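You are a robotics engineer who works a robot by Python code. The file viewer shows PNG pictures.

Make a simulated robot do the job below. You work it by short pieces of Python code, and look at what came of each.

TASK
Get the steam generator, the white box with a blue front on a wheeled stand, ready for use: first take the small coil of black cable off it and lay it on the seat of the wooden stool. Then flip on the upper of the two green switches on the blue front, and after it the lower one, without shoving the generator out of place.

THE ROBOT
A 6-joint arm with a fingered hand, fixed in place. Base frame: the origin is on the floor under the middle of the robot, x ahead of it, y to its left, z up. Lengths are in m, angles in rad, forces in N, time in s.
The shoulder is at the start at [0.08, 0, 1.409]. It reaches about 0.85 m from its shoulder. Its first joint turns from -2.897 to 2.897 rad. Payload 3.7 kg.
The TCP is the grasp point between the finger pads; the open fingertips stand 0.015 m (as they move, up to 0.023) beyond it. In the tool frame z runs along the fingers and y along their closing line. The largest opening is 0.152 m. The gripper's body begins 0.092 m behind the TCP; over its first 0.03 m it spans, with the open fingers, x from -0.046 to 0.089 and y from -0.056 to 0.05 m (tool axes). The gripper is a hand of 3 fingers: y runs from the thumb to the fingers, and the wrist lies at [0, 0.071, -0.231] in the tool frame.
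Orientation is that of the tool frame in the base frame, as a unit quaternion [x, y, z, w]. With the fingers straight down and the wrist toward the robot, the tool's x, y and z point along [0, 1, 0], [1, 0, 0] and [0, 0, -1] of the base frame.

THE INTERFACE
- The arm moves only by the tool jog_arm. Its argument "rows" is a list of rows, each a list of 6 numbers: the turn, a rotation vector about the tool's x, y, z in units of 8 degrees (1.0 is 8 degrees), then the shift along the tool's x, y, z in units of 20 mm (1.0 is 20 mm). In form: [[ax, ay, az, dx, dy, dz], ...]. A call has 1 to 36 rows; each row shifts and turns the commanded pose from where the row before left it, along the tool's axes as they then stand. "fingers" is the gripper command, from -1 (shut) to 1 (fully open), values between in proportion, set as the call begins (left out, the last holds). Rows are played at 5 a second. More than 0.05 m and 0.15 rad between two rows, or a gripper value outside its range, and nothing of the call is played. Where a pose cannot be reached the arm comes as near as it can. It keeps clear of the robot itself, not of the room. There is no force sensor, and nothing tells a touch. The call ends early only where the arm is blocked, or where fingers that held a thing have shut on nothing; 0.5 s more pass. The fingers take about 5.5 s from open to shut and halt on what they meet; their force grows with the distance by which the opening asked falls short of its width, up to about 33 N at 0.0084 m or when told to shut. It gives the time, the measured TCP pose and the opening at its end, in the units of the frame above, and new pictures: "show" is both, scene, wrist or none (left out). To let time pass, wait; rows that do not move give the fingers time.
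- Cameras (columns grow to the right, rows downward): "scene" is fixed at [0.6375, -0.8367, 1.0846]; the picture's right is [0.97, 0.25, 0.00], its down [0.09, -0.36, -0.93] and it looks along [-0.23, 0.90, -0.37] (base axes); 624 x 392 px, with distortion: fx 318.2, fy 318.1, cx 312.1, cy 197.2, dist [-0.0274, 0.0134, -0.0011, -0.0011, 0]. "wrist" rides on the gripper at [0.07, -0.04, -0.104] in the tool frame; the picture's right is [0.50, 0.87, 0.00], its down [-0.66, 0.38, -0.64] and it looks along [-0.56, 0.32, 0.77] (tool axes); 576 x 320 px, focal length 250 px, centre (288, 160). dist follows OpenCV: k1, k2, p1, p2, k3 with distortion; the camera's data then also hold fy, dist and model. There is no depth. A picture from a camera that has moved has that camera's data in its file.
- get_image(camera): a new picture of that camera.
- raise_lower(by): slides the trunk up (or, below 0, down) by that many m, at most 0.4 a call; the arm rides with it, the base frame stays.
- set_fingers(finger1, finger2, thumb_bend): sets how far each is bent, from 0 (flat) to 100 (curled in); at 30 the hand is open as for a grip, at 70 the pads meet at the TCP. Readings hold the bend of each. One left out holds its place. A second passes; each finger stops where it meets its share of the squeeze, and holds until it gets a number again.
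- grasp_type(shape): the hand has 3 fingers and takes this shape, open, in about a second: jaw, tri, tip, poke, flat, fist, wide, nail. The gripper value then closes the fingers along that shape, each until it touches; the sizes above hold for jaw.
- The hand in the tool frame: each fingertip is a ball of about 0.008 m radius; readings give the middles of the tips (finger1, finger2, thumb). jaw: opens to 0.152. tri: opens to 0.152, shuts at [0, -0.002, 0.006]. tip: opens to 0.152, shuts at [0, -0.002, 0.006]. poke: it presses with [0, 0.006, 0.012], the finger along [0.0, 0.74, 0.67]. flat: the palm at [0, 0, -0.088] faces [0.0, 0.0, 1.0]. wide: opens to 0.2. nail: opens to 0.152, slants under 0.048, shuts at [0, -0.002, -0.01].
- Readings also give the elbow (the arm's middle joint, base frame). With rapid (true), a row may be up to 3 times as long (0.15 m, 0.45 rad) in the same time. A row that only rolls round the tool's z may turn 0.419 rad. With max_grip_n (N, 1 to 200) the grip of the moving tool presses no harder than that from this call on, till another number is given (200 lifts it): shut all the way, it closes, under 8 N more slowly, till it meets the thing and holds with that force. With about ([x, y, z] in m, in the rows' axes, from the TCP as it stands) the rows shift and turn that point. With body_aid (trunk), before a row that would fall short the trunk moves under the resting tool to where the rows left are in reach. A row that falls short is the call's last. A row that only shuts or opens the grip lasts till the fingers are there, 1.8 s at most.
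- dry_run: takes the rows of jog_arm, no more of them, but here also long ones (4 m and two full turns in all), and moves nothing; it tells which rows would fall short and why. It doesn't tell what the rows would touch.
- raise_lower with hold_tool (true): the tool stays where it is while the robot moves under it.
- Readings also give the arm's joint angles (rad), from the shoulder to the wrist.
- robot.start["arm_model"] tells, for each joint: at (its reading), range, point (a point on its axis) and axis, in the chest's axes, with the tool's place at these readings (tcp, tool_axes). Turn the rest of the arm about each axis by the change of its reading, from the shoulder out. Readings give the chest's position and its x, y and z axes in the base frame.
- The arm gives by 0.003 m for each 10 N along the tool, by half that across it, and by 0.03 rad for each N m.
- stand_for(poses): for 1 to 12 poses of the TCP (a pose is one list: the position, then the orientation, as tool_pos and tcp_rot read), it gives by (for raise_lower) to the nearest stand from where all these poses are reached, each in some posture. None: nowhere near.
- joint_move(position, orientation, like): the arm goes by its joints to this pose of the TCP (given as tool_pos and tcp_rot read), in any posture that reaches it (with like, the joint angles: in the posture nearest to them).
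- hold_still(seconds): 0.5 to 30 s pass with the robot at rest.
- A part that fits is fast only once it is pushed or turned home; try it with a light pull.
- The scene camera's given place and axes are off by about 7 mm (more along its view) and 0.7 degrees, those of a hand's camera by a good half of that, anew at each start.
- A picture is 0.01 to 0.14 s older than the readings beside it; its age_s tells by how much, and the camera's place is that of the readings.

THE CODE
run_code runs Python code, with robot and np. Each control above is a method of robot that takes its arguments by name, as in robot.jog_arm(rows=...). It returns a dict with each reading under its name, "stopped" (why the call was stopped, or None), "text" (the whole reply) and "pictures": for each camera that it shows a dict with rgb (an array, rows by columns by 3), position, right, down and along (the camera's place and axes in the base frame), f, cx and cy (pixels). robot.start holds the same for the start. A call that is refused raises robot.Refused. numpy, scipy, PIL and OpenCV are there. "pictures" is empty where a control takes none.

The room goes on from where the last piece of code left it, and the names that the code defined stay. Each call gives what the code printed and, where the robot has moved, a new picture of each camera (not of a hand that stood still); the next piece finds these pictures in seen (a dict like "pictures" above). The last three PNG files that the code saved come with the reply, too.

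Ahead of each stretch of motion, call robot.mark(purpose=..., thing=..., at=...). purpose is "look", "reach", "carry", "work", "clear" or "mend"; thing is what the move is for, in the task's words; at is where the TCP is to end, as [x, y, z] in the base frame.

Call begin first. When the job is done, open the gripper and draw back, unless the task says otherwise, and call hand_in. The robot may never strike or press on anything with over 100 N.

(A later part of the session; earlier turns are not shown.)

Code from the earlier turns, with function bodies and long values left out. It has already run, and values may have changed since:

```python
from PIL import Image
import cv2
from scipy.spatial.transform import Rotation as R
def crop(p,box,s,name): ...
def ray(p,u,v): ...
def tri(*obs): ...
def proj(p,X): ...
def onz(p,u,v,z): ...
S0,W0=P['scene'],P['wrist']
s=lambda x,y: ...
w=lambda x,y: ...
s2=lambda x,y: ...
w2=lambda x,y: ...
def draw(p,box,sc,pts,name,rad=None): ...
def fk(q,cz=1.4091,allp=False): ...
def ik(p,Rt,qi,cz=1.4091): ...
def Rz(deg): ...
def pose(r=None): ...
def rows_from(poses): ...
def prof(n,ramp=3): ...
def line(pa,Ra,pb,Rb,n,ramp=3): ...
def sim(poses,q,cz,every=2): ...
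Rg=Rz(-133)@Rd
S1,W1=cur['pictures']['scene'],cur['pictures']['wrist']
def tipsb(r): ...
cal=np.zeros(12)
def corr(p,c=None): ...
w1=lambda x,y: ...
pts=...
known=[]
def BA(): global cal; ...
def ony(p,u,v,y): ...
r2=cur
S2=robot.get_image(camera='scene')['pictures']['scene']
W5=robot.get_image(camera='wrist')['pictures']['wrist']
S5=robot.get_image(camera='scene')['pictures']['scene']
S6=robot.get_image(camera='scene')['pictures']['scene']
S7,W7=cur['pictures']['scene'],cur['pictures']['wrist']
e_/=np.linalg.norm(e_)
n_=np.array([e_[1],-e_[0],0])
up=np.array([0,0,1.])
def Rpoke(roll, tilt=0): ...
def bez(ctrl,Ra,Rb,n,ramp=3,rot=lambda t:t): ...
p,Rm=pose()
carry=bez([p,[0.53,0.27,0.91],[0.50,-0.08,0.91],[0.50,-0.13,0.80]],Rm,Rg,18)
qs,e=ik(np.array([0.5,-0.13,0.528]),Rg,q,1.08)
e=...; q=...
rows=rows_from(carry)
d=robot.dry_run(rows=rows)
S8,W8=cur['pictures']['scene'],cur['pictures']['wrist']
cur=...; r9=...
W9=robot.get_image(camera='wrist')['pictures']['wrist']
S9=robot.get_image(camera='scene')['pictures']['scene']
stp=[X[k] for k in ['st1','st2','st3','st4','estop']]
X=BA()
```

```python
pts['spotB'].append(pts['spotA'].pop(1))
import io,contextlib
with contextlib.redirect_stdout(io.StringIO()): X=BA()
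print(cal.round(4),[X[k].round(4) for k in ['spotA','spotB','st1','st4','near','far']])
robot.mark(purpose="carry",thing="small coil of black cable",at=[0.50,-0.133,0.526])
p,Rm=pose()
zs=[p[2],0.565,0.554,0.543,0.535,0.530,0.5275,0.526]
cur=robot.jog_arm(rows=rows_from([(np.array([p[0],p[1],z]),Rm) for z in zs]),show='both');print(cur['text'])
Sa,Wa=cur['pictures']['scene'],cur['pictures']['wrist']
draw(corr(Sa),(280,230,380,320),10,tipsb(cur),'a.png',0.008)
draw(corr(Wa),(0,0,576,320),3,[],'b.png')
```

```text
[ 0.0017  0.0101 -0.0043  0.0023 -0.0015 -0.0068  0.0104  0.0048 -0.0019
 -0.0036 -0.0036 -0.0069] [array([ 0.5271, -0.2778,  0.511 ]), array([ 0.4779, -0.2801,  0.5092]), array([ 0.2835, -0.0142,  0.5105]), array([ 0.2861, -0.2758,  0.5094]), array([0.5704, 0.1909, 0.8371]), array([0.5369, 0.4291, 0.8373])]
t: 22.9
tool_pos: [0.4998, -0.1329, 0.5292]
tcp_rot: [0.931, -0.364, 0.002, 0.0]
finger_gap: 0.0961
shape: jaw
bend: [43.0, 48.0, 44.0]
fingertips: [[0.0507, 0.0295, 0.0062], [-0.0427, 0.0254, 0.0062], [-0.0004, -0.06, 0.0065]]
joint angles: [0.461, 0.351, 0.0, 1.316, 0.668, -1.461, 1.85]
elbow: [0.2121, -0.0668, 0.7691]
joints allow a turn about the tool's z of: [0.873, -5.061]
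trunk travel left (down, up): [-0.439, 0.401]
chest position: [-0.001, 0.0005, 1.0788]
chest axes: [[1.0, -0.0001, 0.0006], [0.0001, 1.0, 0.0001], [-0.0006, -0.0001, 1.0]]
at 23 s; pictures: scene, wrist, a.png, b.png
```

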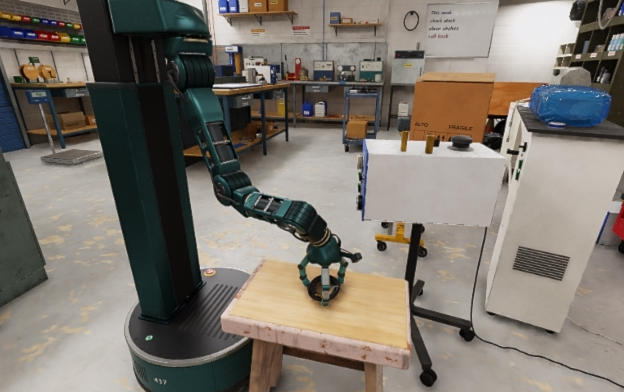

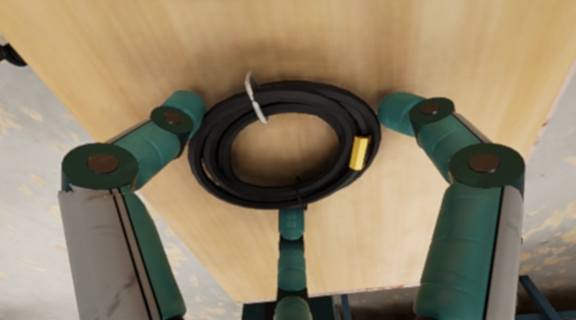

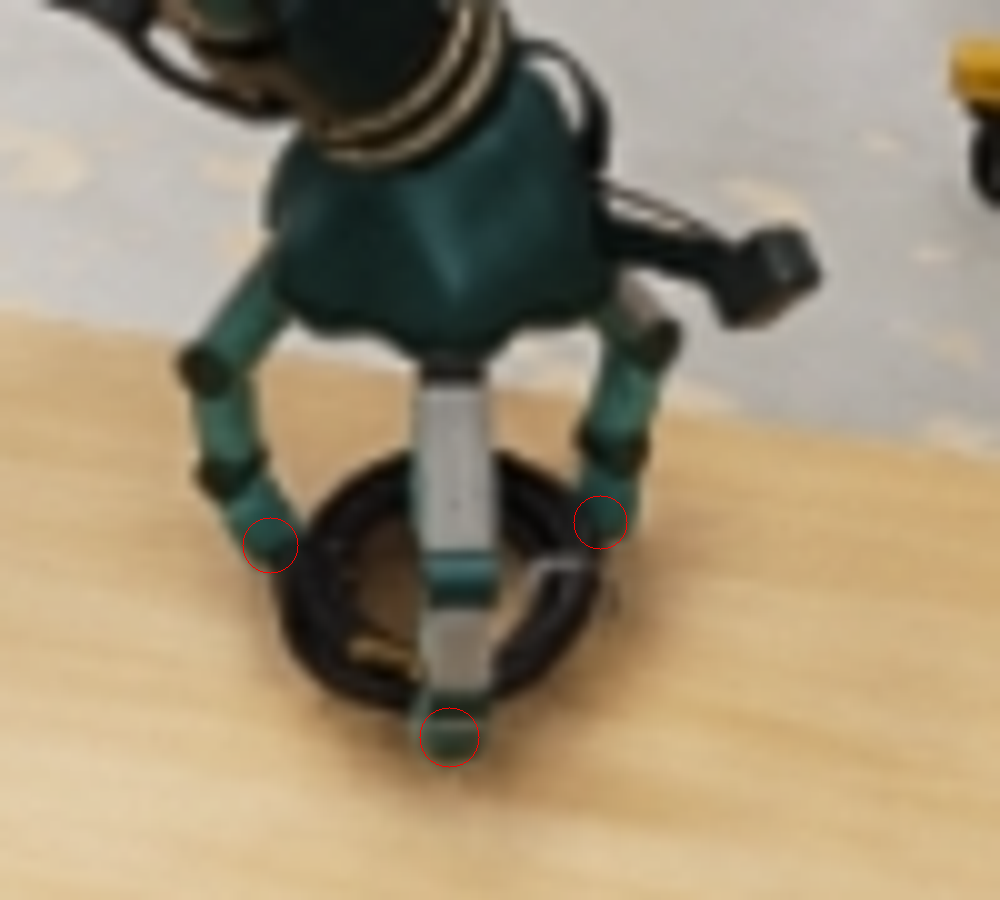

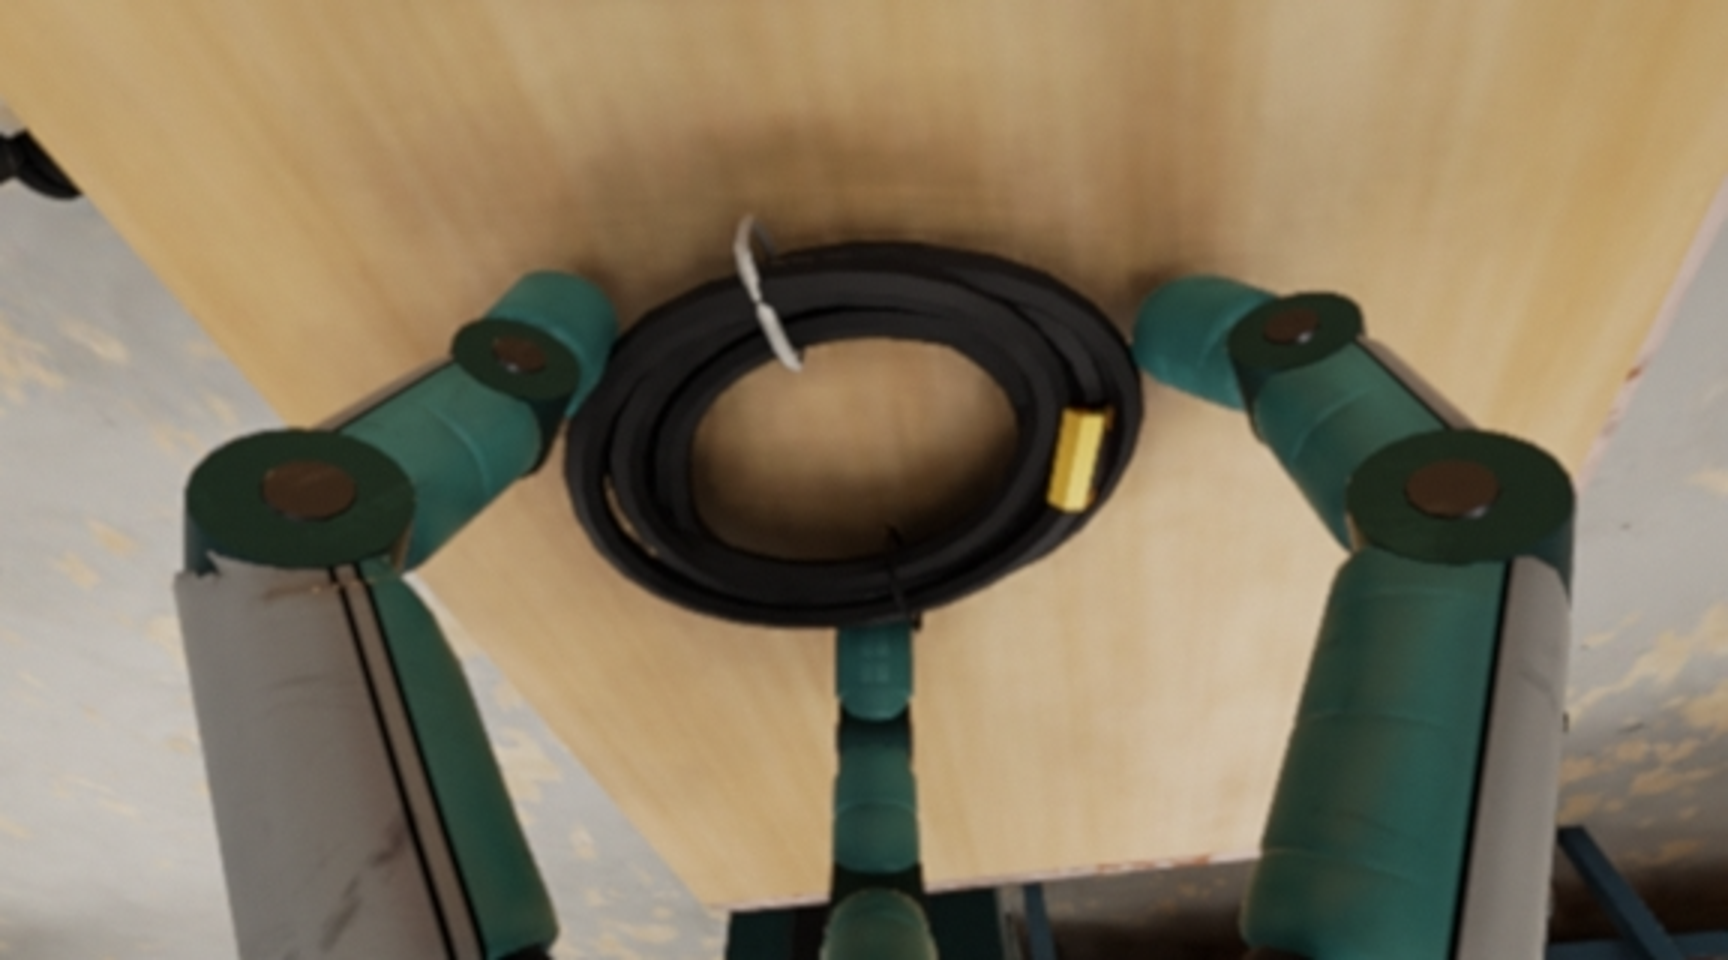

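```python
robot.mark(purpose="clear",thing="small coil of black cable",at=[0.495,-0.12,0.61])
p,Rm=pose()
zs=[0,0.003,0.004,0.004,0.004,0.004,0.008,0.02,0.04,0.06,0.075,0.083]
ys=[0,0,0,0,0,0,0,0,0.001,0.005,0.010,0.014]
cur=robot.jog_arm(rows=rows_from([(p+[-y*0.3,y,z],Rm) for y,z in zip(ys,zs)]),fingers=0.75,max_grip_n=200,show='both');print(cur['text'])
Sb,Wb=cur['pictures']['scene'],cur['pictures']['wrist']
draw(corr(Sb),(260,190,390,320),7,tipsb(cur),'a.png',0.008)
```

```text
t: 25.6
tool_pos: [0.4946, -0.1188, 0.6083]
tcp_rot: [0.931, -0.364, 0.002, 0.002]
finger_gap: 0.1332
shape: jaw
bend: [35.0, 35.0, 35.0]
fingertips: [[0.0652, 0.0384, 0.0056], [-0.0652, 0.0369, 0.0061], [-0.0002, -0.075, 0.006]]
joint angles: [0.436, 0.349, 0.0, 1.625, 0.661, -1.688, 2.058]
elbow: [0.2137, -0.0623, 0.773]
joints allow a turn about the tool's z of: [0.873, -0.524]
trunk travel left (down, up): [-0.439, 0.401]
chest position: [-0.0004, 0.0001, 1.0786]
chest axes: [[1.0, 0.0, 0.0], [0.0, 1.0, 0.0], [0.0, 0.0, 1.0]]
at 26 s; pictures: scene, wrist, a.png
```

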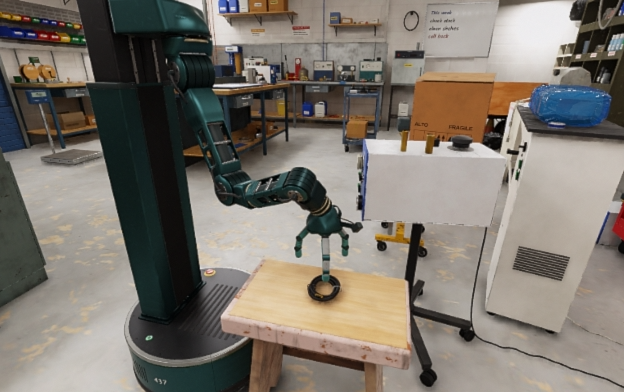

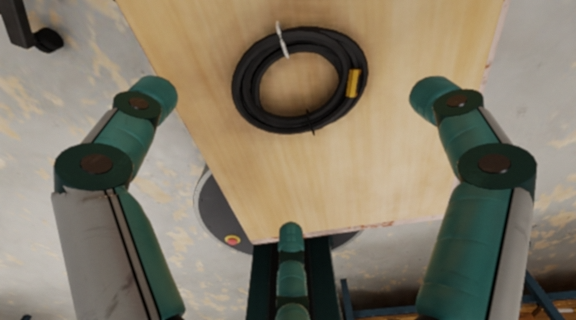

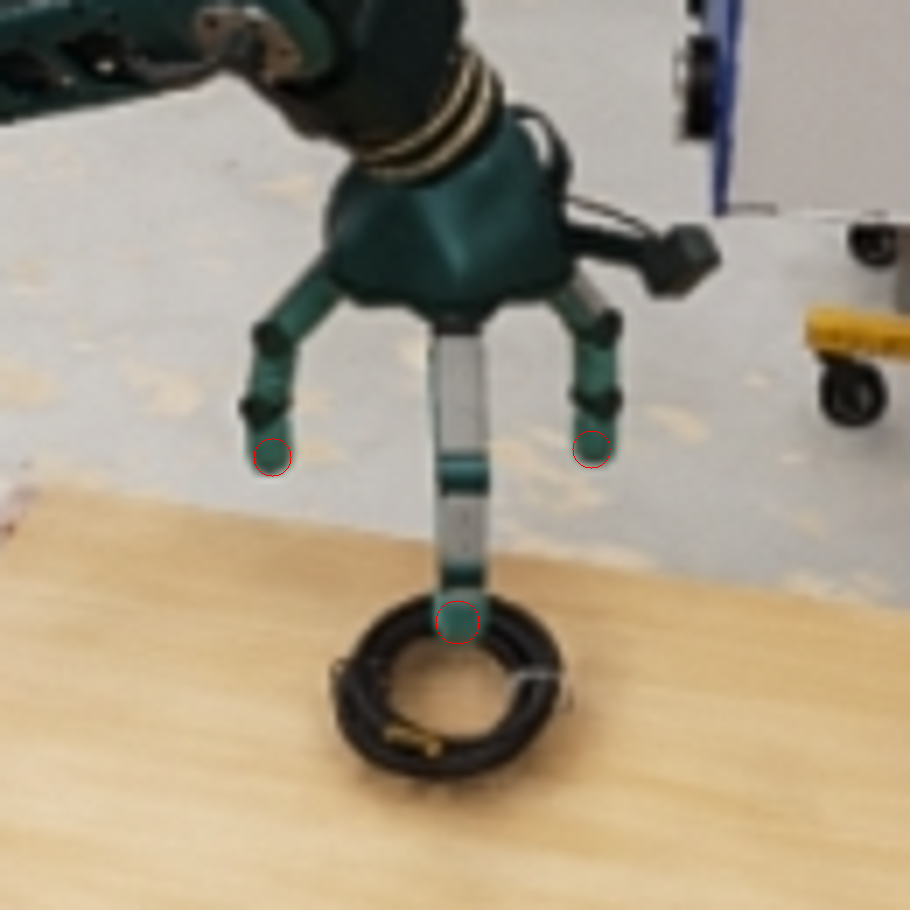

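```python
robot.mark(purpose="reach",thing="upper green switch",at=[0.515,0.39,0.70])
cur=robot.grasp_type(shape='poke');print(cur['text'])
Wc=robot.get_image(camera='wrist')['pictures']['wrist'];Sc=robot.get_image(camera='scene')['pictures']['scene']
draw(corr(Sc),(280,190,380,290),10,tipsb(cur),'a.png',0.008)
draw(corr(Wc),(0,0,576,320),3,tipsb(cur),'b.png',0.008)
cs_=lambda o:(corr(o[0]),o[1],o[2])
print('sw up',tri(cs_(s(180,455)),cs_(w(430,270))))
print('sw low',tri(cs_(s(175,525)),cs_(w(408,222))))
avg=np.mean([a['rgb'] for a in [S0,S1,S2,S5,S6,S7,S9,Sa,Sb,Sc]],0).astype(np.uint8)
crop(avg,(345,148,385,215),16,'c.png')
```

```text
t: 27.1
tool_pos: [0.4946, -0.1188, 0.608]
tcp_rot: [0.931, -0.364, 0.001, 0.002]
finger_gap: 0.0
shape: poke
bend: [78.0, 78.0, 93.0]
fingertips: [[0.0154, 0.0093, -0.0314], [-0.0159, 0.009, -0.0312], [0.0003, 0.0051, 0.0049]]
joint angles: [0.436, 0.349, 0.0, 1.623, 0.661, -1.688, 2.056]
elbow: [0.2171, -0.0646, 0.771]
trunk travel left (down, up): [-0.439, 0.401]
chest position: [-0.0004, 0.0001, 1.0786]
chest axes: [[1.0, 0.0, 0.0], [0.0, 1.0, 0.0], [0.0, 0.0, 1.0]]
sw up (array([0.5324, 0.3968, 0.6899]), [0.0023, 0.0023])
sw low (array([0.5338, 0.3922, 0.6418]), [0.001, 0.001])
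at 27 s; pictures: scene, wrist, a.png, b.png, c.png
```

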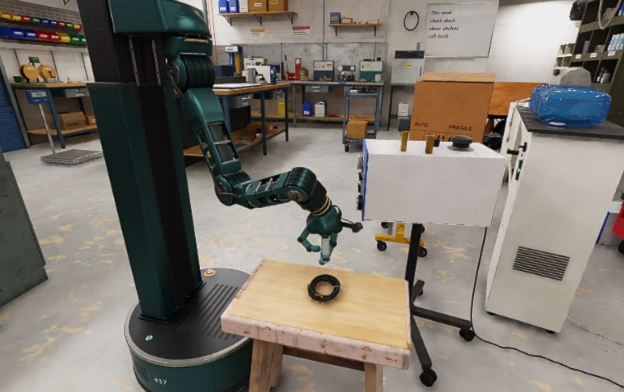

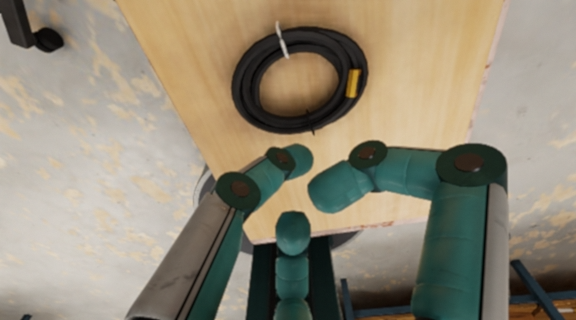

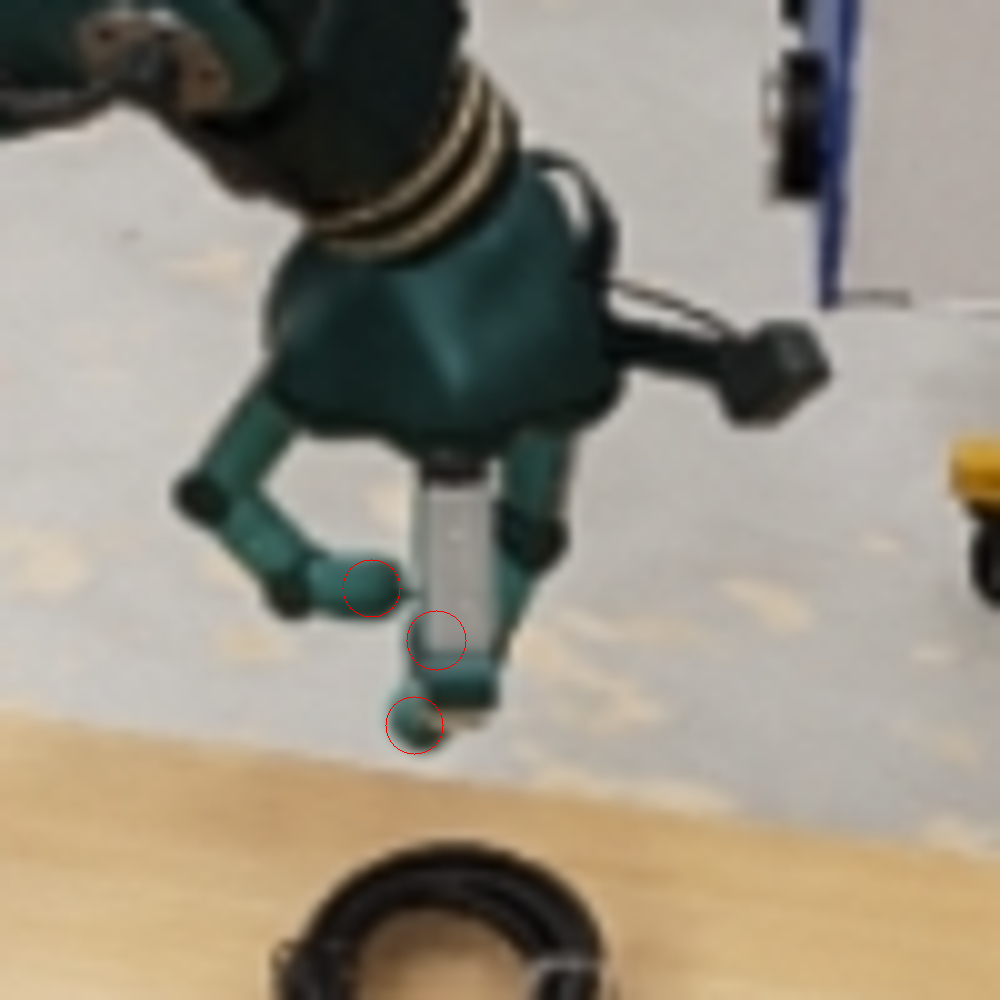

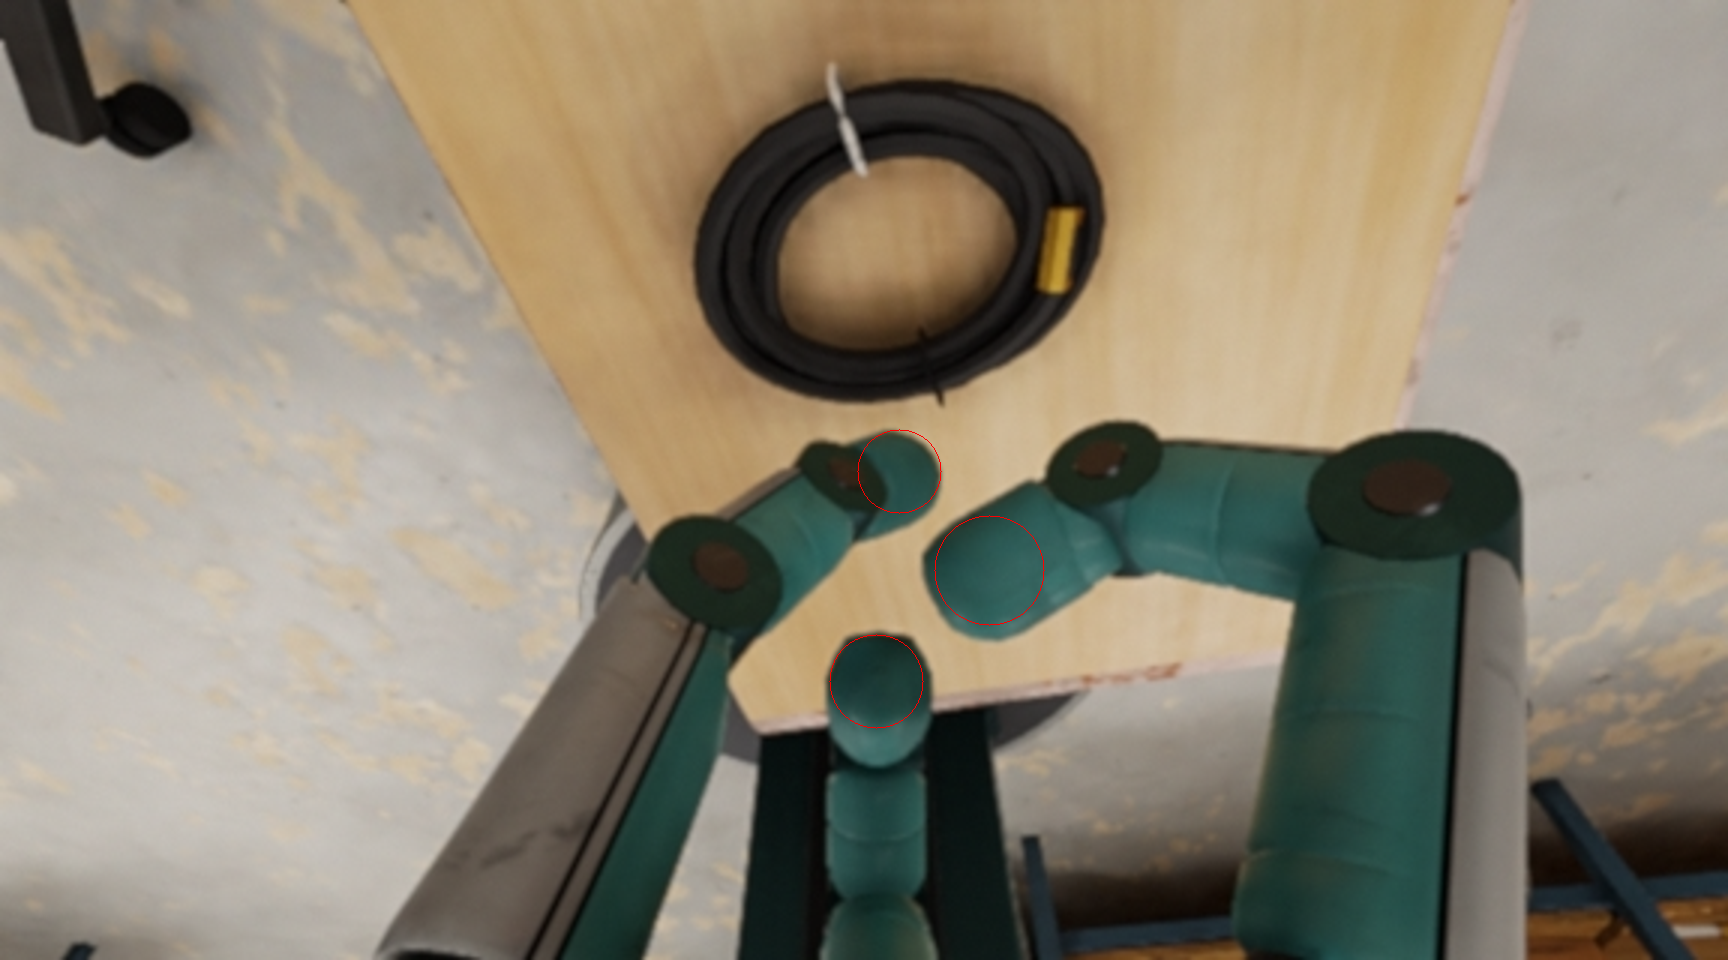

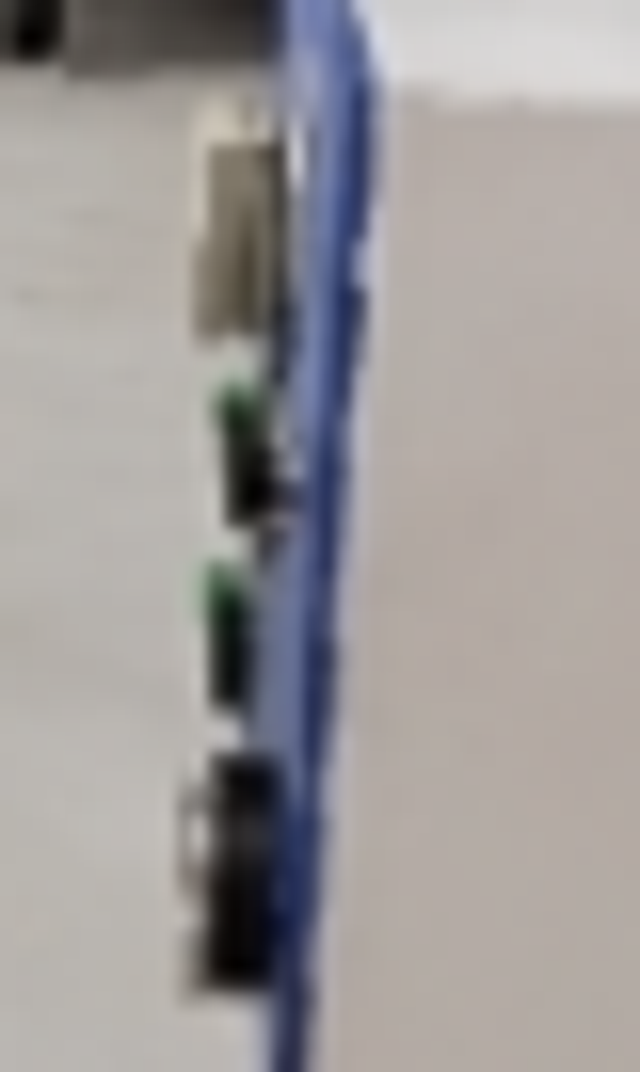

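```python
e_=X['far']-X['near'];e_[2]=0;e_/=np.linalg.norm(e_);n_=np.array([e_[1],-e_[0],0])
O=X['far'].copy()
def pan(Xp): d=np.array(Xp)-O;return np.array([-d@n_,-d@e_,Xp[2]]).round(4)   # out, from left edge, z
def unpan(o,l,z): v=O-o*n_-l*e_;v[2]=z;return v
tipT=np.array([0.0,0.0055,0.0052])
Rp=Rpoke(0,22)
print(pan([0.5324,0.3968,0.69]),pan([0.5338,0.3922,0.642]))
goal=unpan(0.135,0.035,0.70)-Rp@tipT
p,Rm=pose()
go=bez([p,[0.46,-0.02,0.67],[0.38,0.28,0.70],goal],Rm,Rp,22)
q=np.array(cur['joint angles'])
for i,(pp,RR) in enumerate(go):
    q,e=ik(pp,RR,q,1.0786)
    hp=[pp+RR@np.array(a) for a in [(0,0.005,0.014),(0.09,-0.05,-0.11),(0.07,0.04,-0.05),(-0.07,0.04,-0.05)]]
    print(i,pp.round(3),q.round(2),round(e,4),min(pan(h)[0] for h in hp),fk(q,1.0786,True)[2][[3,5]].round(2).tolist())
rows=rows_from(go);print(np.linalg.norm(np.array(rows)[:,:3],axis=1).max()*0.1396,np.linalg.norm(np.array(rows)[:,3:],axis=1).max()*0.02)
print(robot.dry_run(rows=rows)['text'])
```

```text
[0.009  0.0314 0.69  ] [0.0082 0.0362 0.642 ]
0 [ 0.495 -0.119  0.608] [ 0.43  0.35  0.    1.62  0.66 -1.69  2.06] 0.0 0.0225 [[0.22, -0.06, 0.77], [0.45, -0.17, 0.84]]
1 [ 0.493 -0.113  0.611] [ 0.43  0.33  0.    1.66  0.67 -1.69  2.05] 0.0 0.0255 [[0.21, -0.06, 0.77], [0.44, -0.16, 0.84]]
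2 [ 0.489 -0.102  0.618] [ 0.41  0.29  0.    1.74  0.68 -1.69  2.05] 0.0 0.0317 [[0.2, -0.05, 0.76], [0.43, -0.15, 0.85]]
3 [ 0.483 -0.084  0.626] [ 0.39  0.22  0.    1.85  0.71 -1.68  2.03] 0.0 0.0413 [[0.18, -0.04, 0.75], [0.41, -0.14, 0.85]]
4 [ 0.476 -0.059  0.635] [ 0.36  0.15  0.    1.97  0.73 -1.65  2.  ] 0.0 0.0548 [[0.16, -0.03, 0.75], [0.39, -0.11, 0.85]]
5 [ 0.468 -0.034  0.643] [ 0.31  0.07  0.    2.07  0.75 -1.6   1.96] 0.0 0.0689 [[0.13, -0.02, 0.74], [0.36, -0.09, 0.85]]
6 [ 0.461 -0.008  0.65 ] [ 0.26 -0.01  0.    2.16  0.76 -1.54  1.91] 0.0 0.0836 [[0.11, -0.01, 0.74], [0.34, -0.07, 0.85]]
7 [0.454 0.017 0.656] [ 0.2  -0.09  0.    2.22  0.77 -1.46  1.85] 0.0 0.0987 [[0.09, -0.0, 0.74], [0.32, -0.05, 0.85]]
8 [0.447 0.043 0.662] [ 0.13 -0.16  0.    2.27  0.78 -1.36  1.79] 0.0 0.1142 [[0.06, 0.0, 0.74], [0.3, -0.03, 0.84]]
9 [0.441 0.069 0.667] [ 0.04 -0.23  0.    2.3   0.78 -1.26  1.72] 0.0 0.1298 [[0.04, 0.0, 0.74], [0.28, -0.01, 0.83]]
10 [0.435 0.096 0.672] [-0.06 -0.28  0.    2.31  0.77 -1.13  1.65] 0.0 0.1398 [[0.02, -0.0, 0.74], [0.27, 0.01, 0.82]]
11 [0.429 0.122 0.676] [-0.17 -0.33  0.    2.3   0.76 -1.    1.58] 0.0 0.1409 [[0.0, -0.01, 0.74], [0.25, 0.03, 0.81]]
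12 [0.423 0.148 0.68 ] [-0.29 -0.36  0.    2.28  0.75 -0.87  1.51] 0.0 0.1418 [[-0.01, -0.03, 0.75], [0.24, 0.05, 0.8]]
13 [0.418 0.175 0.684] [-0.41 -0.38  0.    2.25  0.74 -0.74  1.45] 0.0 0.1424 [[-0.01, -0.04, 0.75], [0.23, 0.07, 0.79]]
14 [0.413 0.202 0.687] [-0.53 -0.38  0.    2.21  0.72 -0.62  1.38] 0.0 0.1427 [[-0.0, -0.05, 0.75], [0.22, 0.08, 0.78]]
15 [0.408 0.229 0.69 ] [-0.64 -0.37  0.    2.15  0.73 -0.51  1.3 ] 0.0 0.1427 [[0.01, -0.05, 0.75], [0.22, 0.1, 0.77]]
16 [0.404 0.255 0.693] [-0.73 -0.35  0.    2.09  0.76 -0.42  1.19] 0.0 0.1422 [[0.02, -0.06, 0.75], [0.22, 0.12, 0.76]]
17 [0.401 0.283 0.695] [-0.8  -0.31  0.    2.02  0.84 -0.34  1.03] 0.0 0.1412 [[0.03, -0.05, 0.74], [0.21, 0.14, 0.74]]
18 [0.398 0.31  0.697] [-0.85 -0.27  0.    1.94  0.99 -0.3   0.79] 0.0 0.1393 [[0.04, -0.04, 0.74], [0.22, 0.16, 0.73]]
19 [0.397 0.337 0.699] [-0.89 -0.22  0.    1.85  1.22 -0.27  0.48] 0.0 0.1362 [[0.06, -0.03, 0.74], [0.22, 0.17, 0.72]]
20 [0.398 0.358 0.7  ] [-0.9  -0.17  0.    1.77  1.4  -0.28  0.23] 0.0 0.1326 [[0.07, -0.02, 0.74], [0.23, 0.19, 0.71]]
21 [0.4   0.371 0.7  ] [-0.91 -0.14  0.    1.72  1.52 -0.3   0.07] 0.0 0.1292 [[0.07, -0.01, 0.74], [0.23, 0.2, 0.7]]
22 [0.401 0.378 0.7  ] [-0.91 -0.12  0.    1.69  1.58 -0.31 -0.01] 0.0 0.127 [[0.08, -0.01, 0.74], [0.24, 0.2, 0.7]]
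0.10151193819761412 0.02737167727623519
would fall short: row 13, 14, 15 (row 13: the arm would meet the robot's body; short by 0.022 m and 0.087 rad; another posture of the arm reaches the last pose; with body_aid the robot looks for a place from which the rows are in reach)
fingertips at the last pose, as now bent (base frame): [[0.38, 0.354, 0.717], [0.38, 0.354, 0.686], [0.41, 0.376, 0.702]]
at 27 s; pictures: scene, wrist
```

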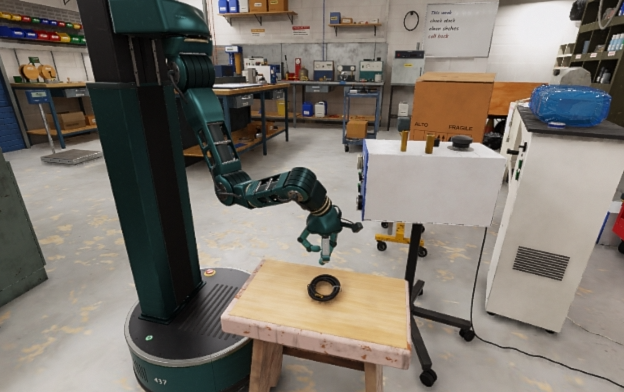

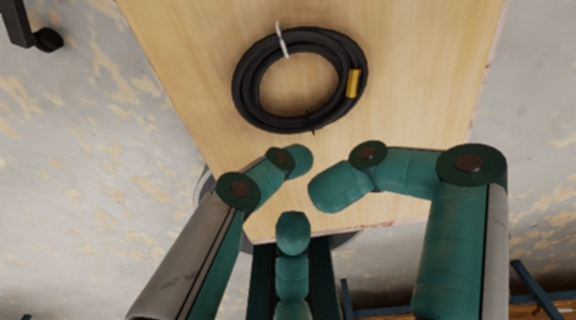

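```python
goal=unpan(0.11,0.035,0.70)-Rp@tipT
def boxd(h):
    o,l,z=pan(h);return round(float(np.linalg.norm([max(o-0.02,0),max(l-0.241,-l,0),max(z-0.838,0.58-z,0)])),3)
def check(path,q,cz=1.0786):
    for i,(pp,RR) in enumerate(path):
        q,e=ik(pp,RR,q,cz)
        hp=[pp+RR@np.array(a) for a in [(0,0.005,0.014),(0.09,-0.05,-0.11),(0.07,0.04,-0.05),(-0.07,0.04,-0.05),(0,-0.05,-0.04)]]
        print(i,pp.round(3),q.round(2),round(e,4),min(boxd(h) for h in hp),fk(q,cz,True)[2][3].round(2).tolist())
    rows=rows_from(path);print(np.linalg.norm(np.array(rows)[:,:3],axis=1).max()*0.1396,np.linalg.norm(np.array(rows)[:,3:],axis=1).max()*0.02)
    print(robot.dry_run(rows=rows)['text']);return rows
go=bez([p,[0.48,-0.02,0.655],[0.45,0.25,0.67],goal],Rm,Rp,24,rot=lambda t:0.35*t+0.65*t*t)
rows=check(go,np.array(cur['joint angles']))
```

```text
0 [ 0.495 -0.119  0.608] [ 0.43  0.35  0.    1.62  0.66 -1.69  2.06] 0.0 0.271 [0.22, -0.06, 0.77]
1 [ 0.494 -0.113  0.611] [ 0.42  0.34  0.    1.65  0.66 -1.69  2.07] 0.0 0.265 [0.21, -0.06, 0.77]
2 [ 0.492 -0.102  0.615] [ 0.4   0.32  0.    1.7   0.66 -1.69  2.09] 0.0 0.254 [0.21, -0.05, 0.77]
3 [ 0.49  -0.085  0.621] [ 0.37  0.28  0.    1.76  0.66 -1.69  2.11] 0.0 0.236 [0.2, -0.05, 0.76]
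4 [ 0.487 -0.061  0.628] [ 0.32  0.24  0.    1.85  0.66 -1.67  2.13] 0.0 0.213 [0.19, -0.04, 0.76]
5 [ 0.484 -0.038  0.634] [ 0.27  0.2   0.    1.92  0.65 -1.65  2.15] 0.0 0.19 [0.18, -0.03, 0.75]
6 [ 0.481 -0.014  0.639] [ 0.21  0.15  0.    1.99  0.64 -1.61  2.16] 0.0 0.168 [0.17, -0.02, 0.75]
7 [0.478 0.01  0.643] [ 0.15  0.11  0.    2.05  0.63 -1.57  2.16] 0.0 0.147 [0.15, -0.01, 0.74]
8 [0.475 0.034 0.647] [ 0.08  0.07  0.    2.1   0.61 -1.51  2.15] 0.0 0.127 [0.14, -0.0, 0.74]
9 [0.472 0.058 0.651] [ 0.    0.02  0.    2.14  0.59 -1.45  2.14] 0.0 0.111 [0.12, -0.0, 0.74]
10 [0.469 0.082 0.655] [-0.07 -0.02  0.    2.18  0.56 -1.37  2.12] 0.0 0.098 [0.11, 0.0, 0.74]
11 [0.465 0.106 0.659] [-0.16 -0.06  0.    2.2   0.53 -1.28  2.1 ] 0.0 0.09 [0.09, 0.0, 0.74]
12 [0.462 0.13  0.662] [-0.24 -0.1   0.    2.21  0.5  -1.18  2.07] 0.0 0.079 [0.08, 0.0, 0.74]
13 [0.459 0.154 0.665] [-0.33 -0.13  0.    2.21  0.47 -1.08  2.03] 0.0 0.079 [0.07, -0.0, 0.74]
14 [0.456 0.178 0.668] [-0.42 -0.16  0.    2.19  0.44 -0.97  1.98] 0.0 0.087 [0.06, -0.01, 0.74]
15 [0.453 0.202 0.672] [-0.51 -0.18  0.    2.17  0.42 -0.85  1.93] 0.0 0.086 [0.06, -0.01, 0.74]
16 [0.45  0.226 0.675] [-0.59 -0.19  0.    2.13  0.4  -0.73  1.86] 0.0 0.085 [0.06, -0.02, 0.74]
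17 [0.446 0.25  0.678] [-0.66 -0.19  0.    2.08  0.41 -0.62  1.76] 0.0 0.083 [0.06, -0.02, 0.74]
18 [0.443 0.274 0.681] [-0.72 -0.19  0.    2.02  0.46 -0.51  1.62] 0.0 0.082 [0.06, -0.02, 0.74]
19 [0.439 0.298 0.685] [-0.77 -0.18  0.    1.95  0.57 -0.41  1.4 ] 0.0 0.082 [0.06, -0.02, 0.74]
20 [0.436 0.322 0.689] [-0.81 -0.16  0.    1.87  0.79 -0.34  1.08] 0.0 0.081 [0.07, -0.01, 0.74]
21 [0.432 0.346 0.693] [-0.83 -0.13  0.    1.78  1.12 -0.31  0.63] 0.0 0.081 [0.07, -0.01, 0.74]
22 [0.429 0.364 0.696] [-0.84 -0.1   0.    1.71  1.38 -0.33  0.29] 0.0 0.081 [0.08, 0.0, 0.74]
23 [0.427 0.375 0.699] [-0.85 -0.08  0.    1.66  1.52 -0.36  0.08] 0.0 0.082 [0.09, 0.01, 0.74]
24 [0.426 0.381 0.7  ] [-0.85 -0.07  0.    1.63  1.58 -0.38 -0.01] 0.0 0.082 [0.09, 0.01, 0.74]
0.14017164345904098 0.024490677102897446
every row is in reach
fingertips at the last pose, as now bent (base frame): [[0.405, 0.358, 0.717], [0.405, 0.358, 0.686], [0.435, 0.379, 0.702]]
at 27 s; pictures: scene, wrist
```

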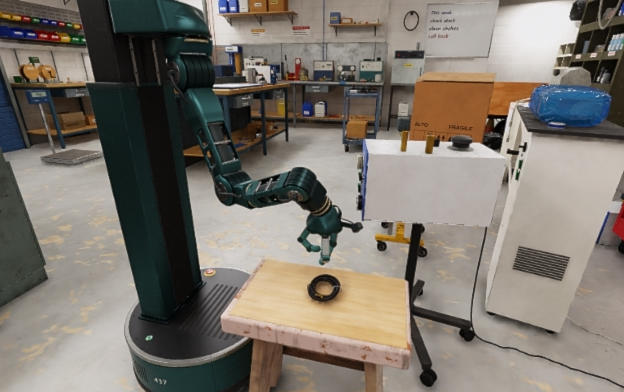

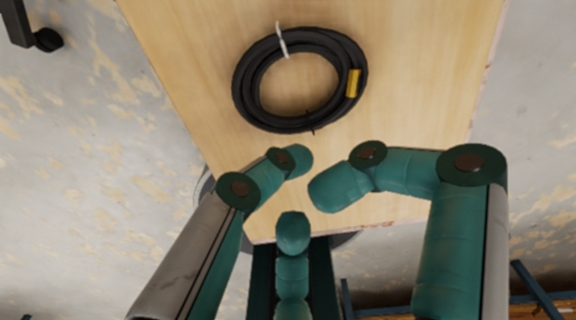

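```python
robot.mark(purpose="reach",thing="upper green switch",at=[0.515,0.39,0.70])
go=bez([p,[0.485,-0.02,0.655],[0.455,0.25,0.67],goal],Rm,Rp,27,ramp=5,rot=lambda t:0.35*t+0.65*t*t)
rows=rows_from(go);assert 'every row' in robot.dry_run(rows=rows)['text']
cur=robot.jog_arm(rows=rows,show='both');print(cur['text']);rd=cur
Sd,Wd=cur['pictures']['scene'],cur['pictures']['wrist']
print(pan(tipsb(cur)[2]))
draw(corr(Wd),(0,0,576,320),3,[unpan(0.009,0.034,0.69),unpan(0.009,0.034,0.642)],'a.png')
crop(Wd,(260,50,400,170),9,'b.png')
draw(corr(Sd),(280,130,390,230),9,tipsb(cur),'c.png',0.008)
```

```text
t: 33.0
tool_pos: [0.4289, 0.381, 0.7031]
tcp_rot: [0.684, 0.179, 0.682, -0.185]
finger_gap: 0.0
shape: poke
bend: [78.0, 78.0, 90.0]
fingertips: [[0.0172, 0.01, -0.0348], [-0.0168, 0.0097, -0.0344], [-0.0005, 0.0, 0.0064]]
joint angles: [-0.843, -0.059, 0.0, 1.637, 1.569, -0.372, 0.01]
elbow: [0.0887, 0.0129, 0.7346]
joints allow a turn about the tool's z of: [0.0, 0.0]
trunk travel left (down, up): [-0.439, 0.401]
chest position: [-0.0005, 0.0001, 1.0786]
chest axes: [[1.0, 0.0, 0.0001], [0.0, 1.0, 0.0], [-0.0001, 0.0, 1.0]]
[0.1077 0.0303 0.7026]
at 33 s; pictures: scene, wrist, a.png, b.png, c.png
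```

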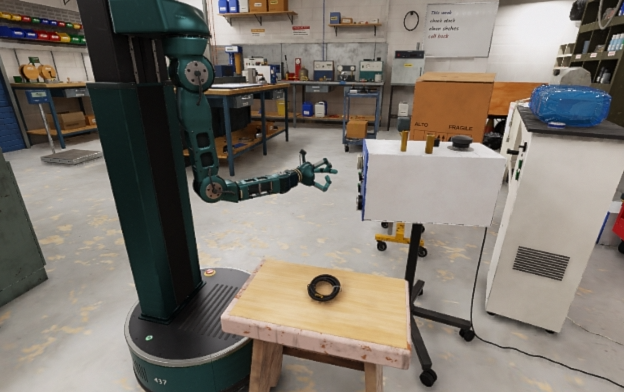

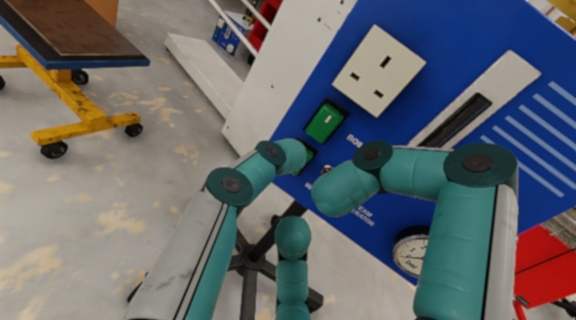

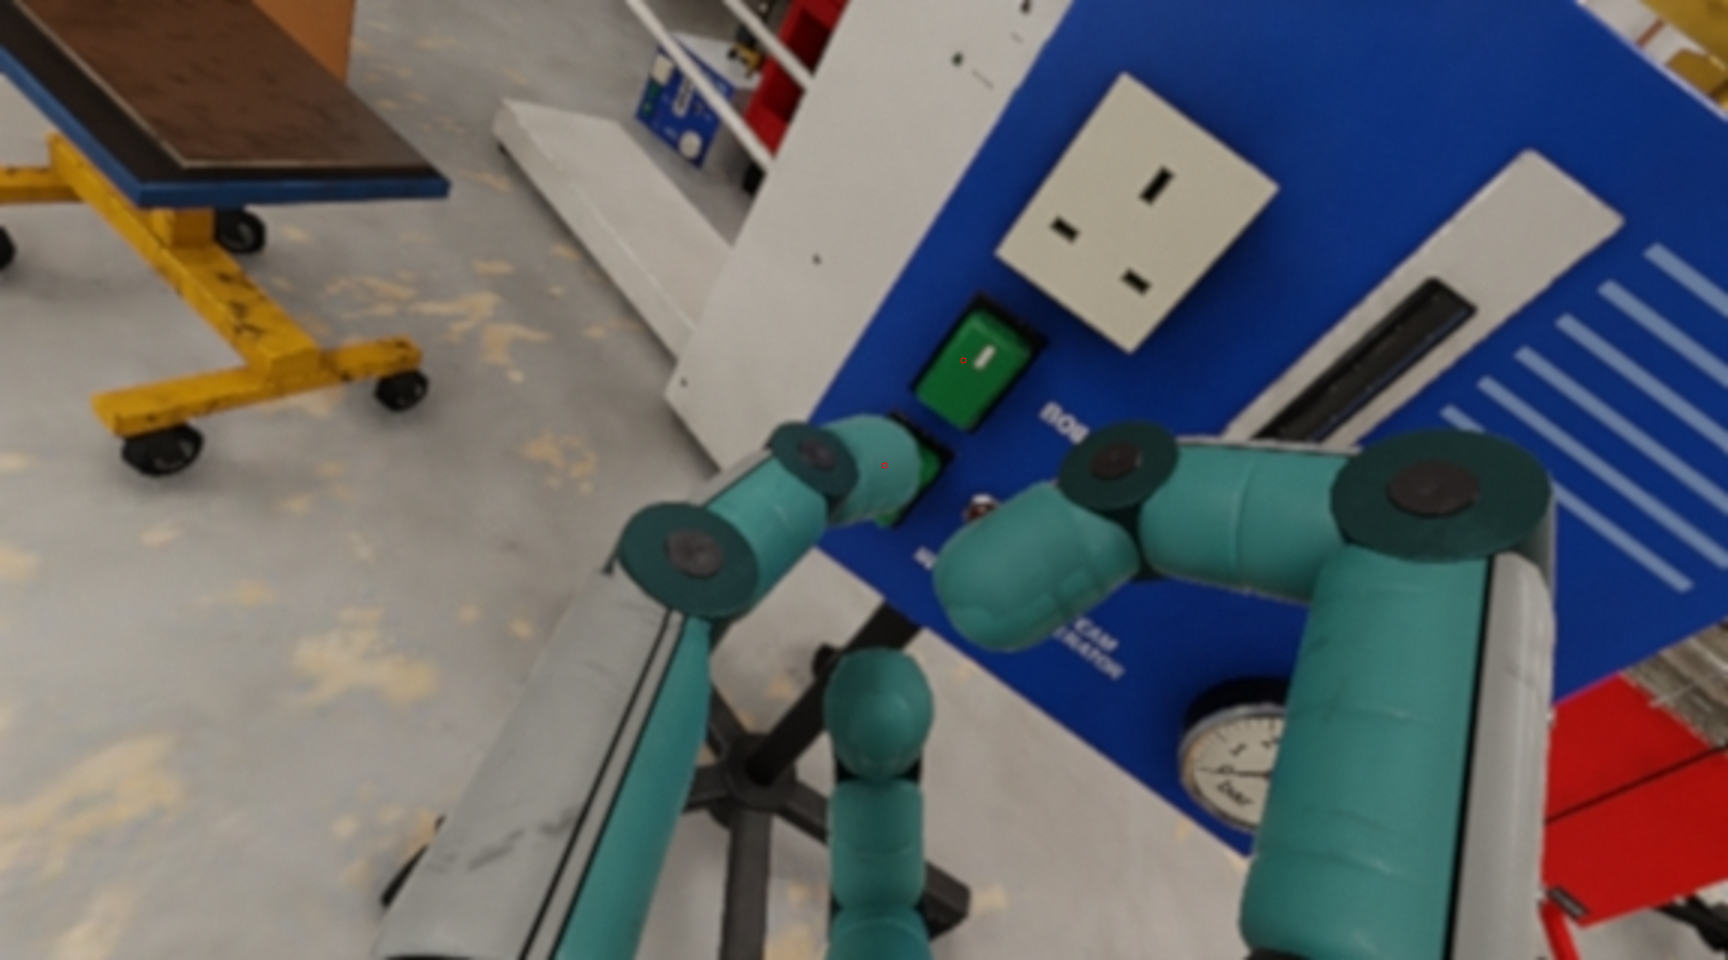

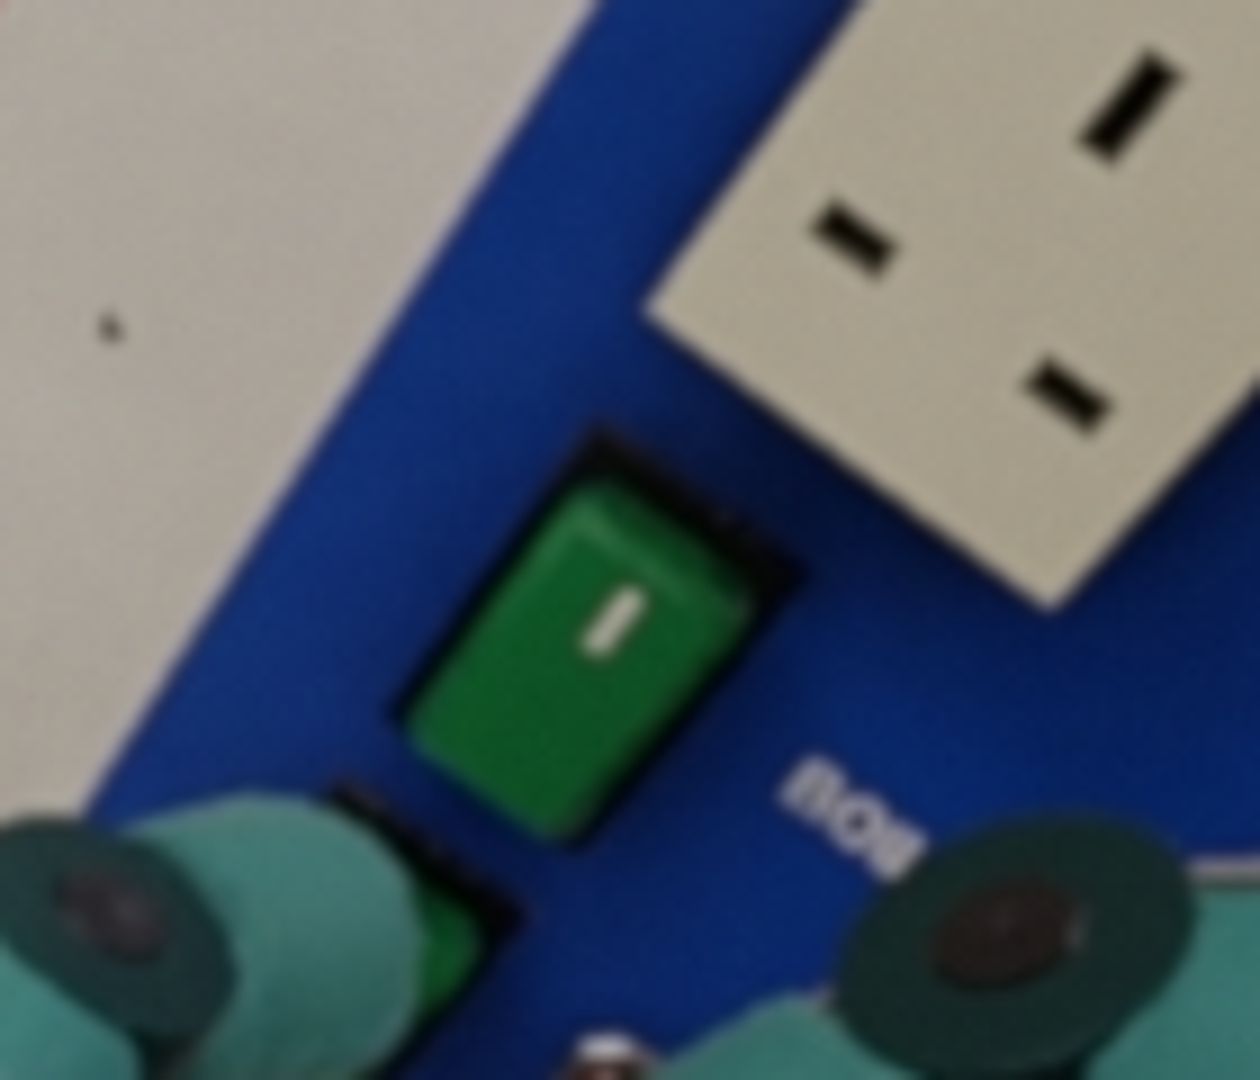

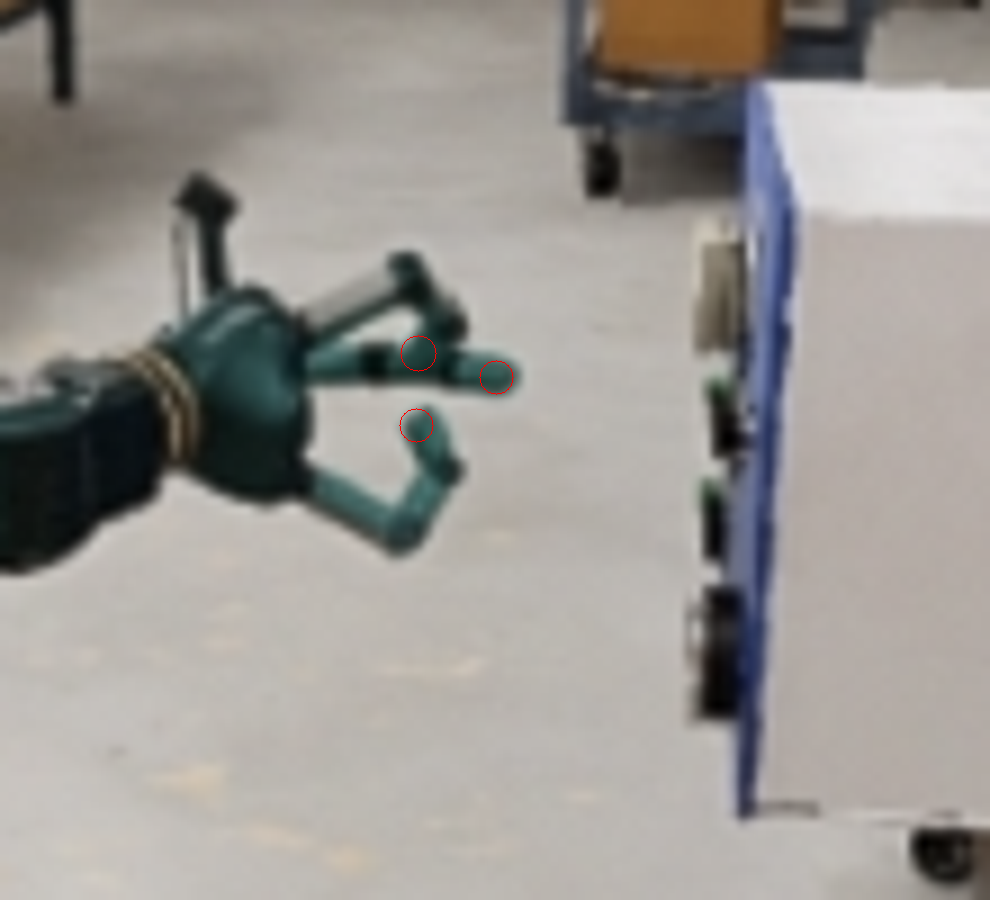

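```python
def onpan(p,u,v,out):
    o,d=ray(corr(p),u,v);t=((O-out*n_-o)@n_)/(d@n_);return pan(o+t*d)
wd=lambda x,y:(Wd,260+x/9,50+y/9)
for nm,a,o in [('bezTL',(600,420),.002),('bezTR',(812,573),.002),('bezBR',(575,855),.002),('bezBL',(385,715),.002),('I',(613,622),.011),('rTL',(578,520),.012),('rTR',(735,625),.012),('rBL',(405,735),.007),('rBR',(553,843),.007),('lowTL',(340,778),.002),('lowTR',(528,915),.002),('edge',(600,0),0),('edge',(80,810),0),('sockBL',(642,312),.018),('sockBR',(1050,615),.018)]:
    print(nm,onpan(*wd(*a),o))
print('sock BL',pan(tri(cs_((Wd,997/3,254/3)),cs_(w(430,297)))[0]),'sock BR',pan(tri(cs_((Wd,1130/3,354/3)),cs_(w(370,395)),cs_((Sd,345+197/16,148+340/16)))[0]))
print('earth',tri(cs_((Wd,1157/3,186/3)),cs_(w(419,397))),pan(tri(cs_((Wd,1157/3,186/3)),cs_(w(419,397)))[0]))
print('rocker top',pan(tri(cs_(wd(655,572)),cs_((Sd,345+220/16,148+400/16)))[0]))
def rect(p,out,name,l0=-0.01,l1=0.11,z0=0.60,z1=0.76,sc=7000):
    L,Z=np.meshgrid(np.arange(l0,l1,1/sc),np.arange(z1,z0,-1/sc))
    Pw=(O-out*n_)[None,None]-L[...,None]*e_;Pw[...,2]=Z
    c=corr(p);d=Pw-c['position'];zz=d@c['along']
    im=cv2.remap(p['rgb'],(c['cx']+c['f']*(d@c['right'])/zz-.5).astype('f4'),(c['cy']+c['f']*(d@c['down'])/zz-.5).astype('f4'),cv2.INTER_CUBIC)
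    for z in np.arange(z0,z1,0.01):
        y=int((z1-z)*sc);cv2.line(im,(0,y),(25,y),(255,255,0));cv2.putText(im,'%.2f'%z,(28,y+4),0,0.4,(255,255,0))
    for l in np.arange(0,l1,0.01):
        x=int((l-l0)*sc);cv2.line(im,(x,0),(x,25),(255,255,0));cv2.putText(im,'%.2f'%l,(x-14,38),0,0.4,(255,255,0))
    Image.fromarray(im).save(name)
rect(Wd,0.011,'a.png')
```

```text
bezTL [0.002  0.0254 0.7087]
bezTR [0.002  0.052  0.7089]
bezBR [0.002  0.0514 0.6678]
bezBL [0.002  0.0251 0.6679]
I [0.011  0.0385 0.6956]
rTL [0.012  0.0295 0.7024]
rTR [0.012  0.0483 0.7032]
rBL [0.007  0.0282 0.6698]
rBR [0.007  0.0482 0.6698]
lowTL [0.002  0.0251 0.6582]
lowTR [0.002  0.0516 0.6582]
edge [-0.      0.0023  0.7402]
edge [-0.      0.0017  0.6328]
sockBL [0.018  0.023  0.7239]
sockBR [0.018  0.0698 0.7236]
sock BL [0.0221 0.0244 0.7258] sock BR [0.0218 0.0685 0.727 ]
earth (array([0.5221, 0.381 , 0.7606]), [0.0005, 0.0005]) [0.0214 0.0456 0.7606]
rocker top [0.0132 0.0385 0.704 ]
at 33 s; pictures: a.png
```

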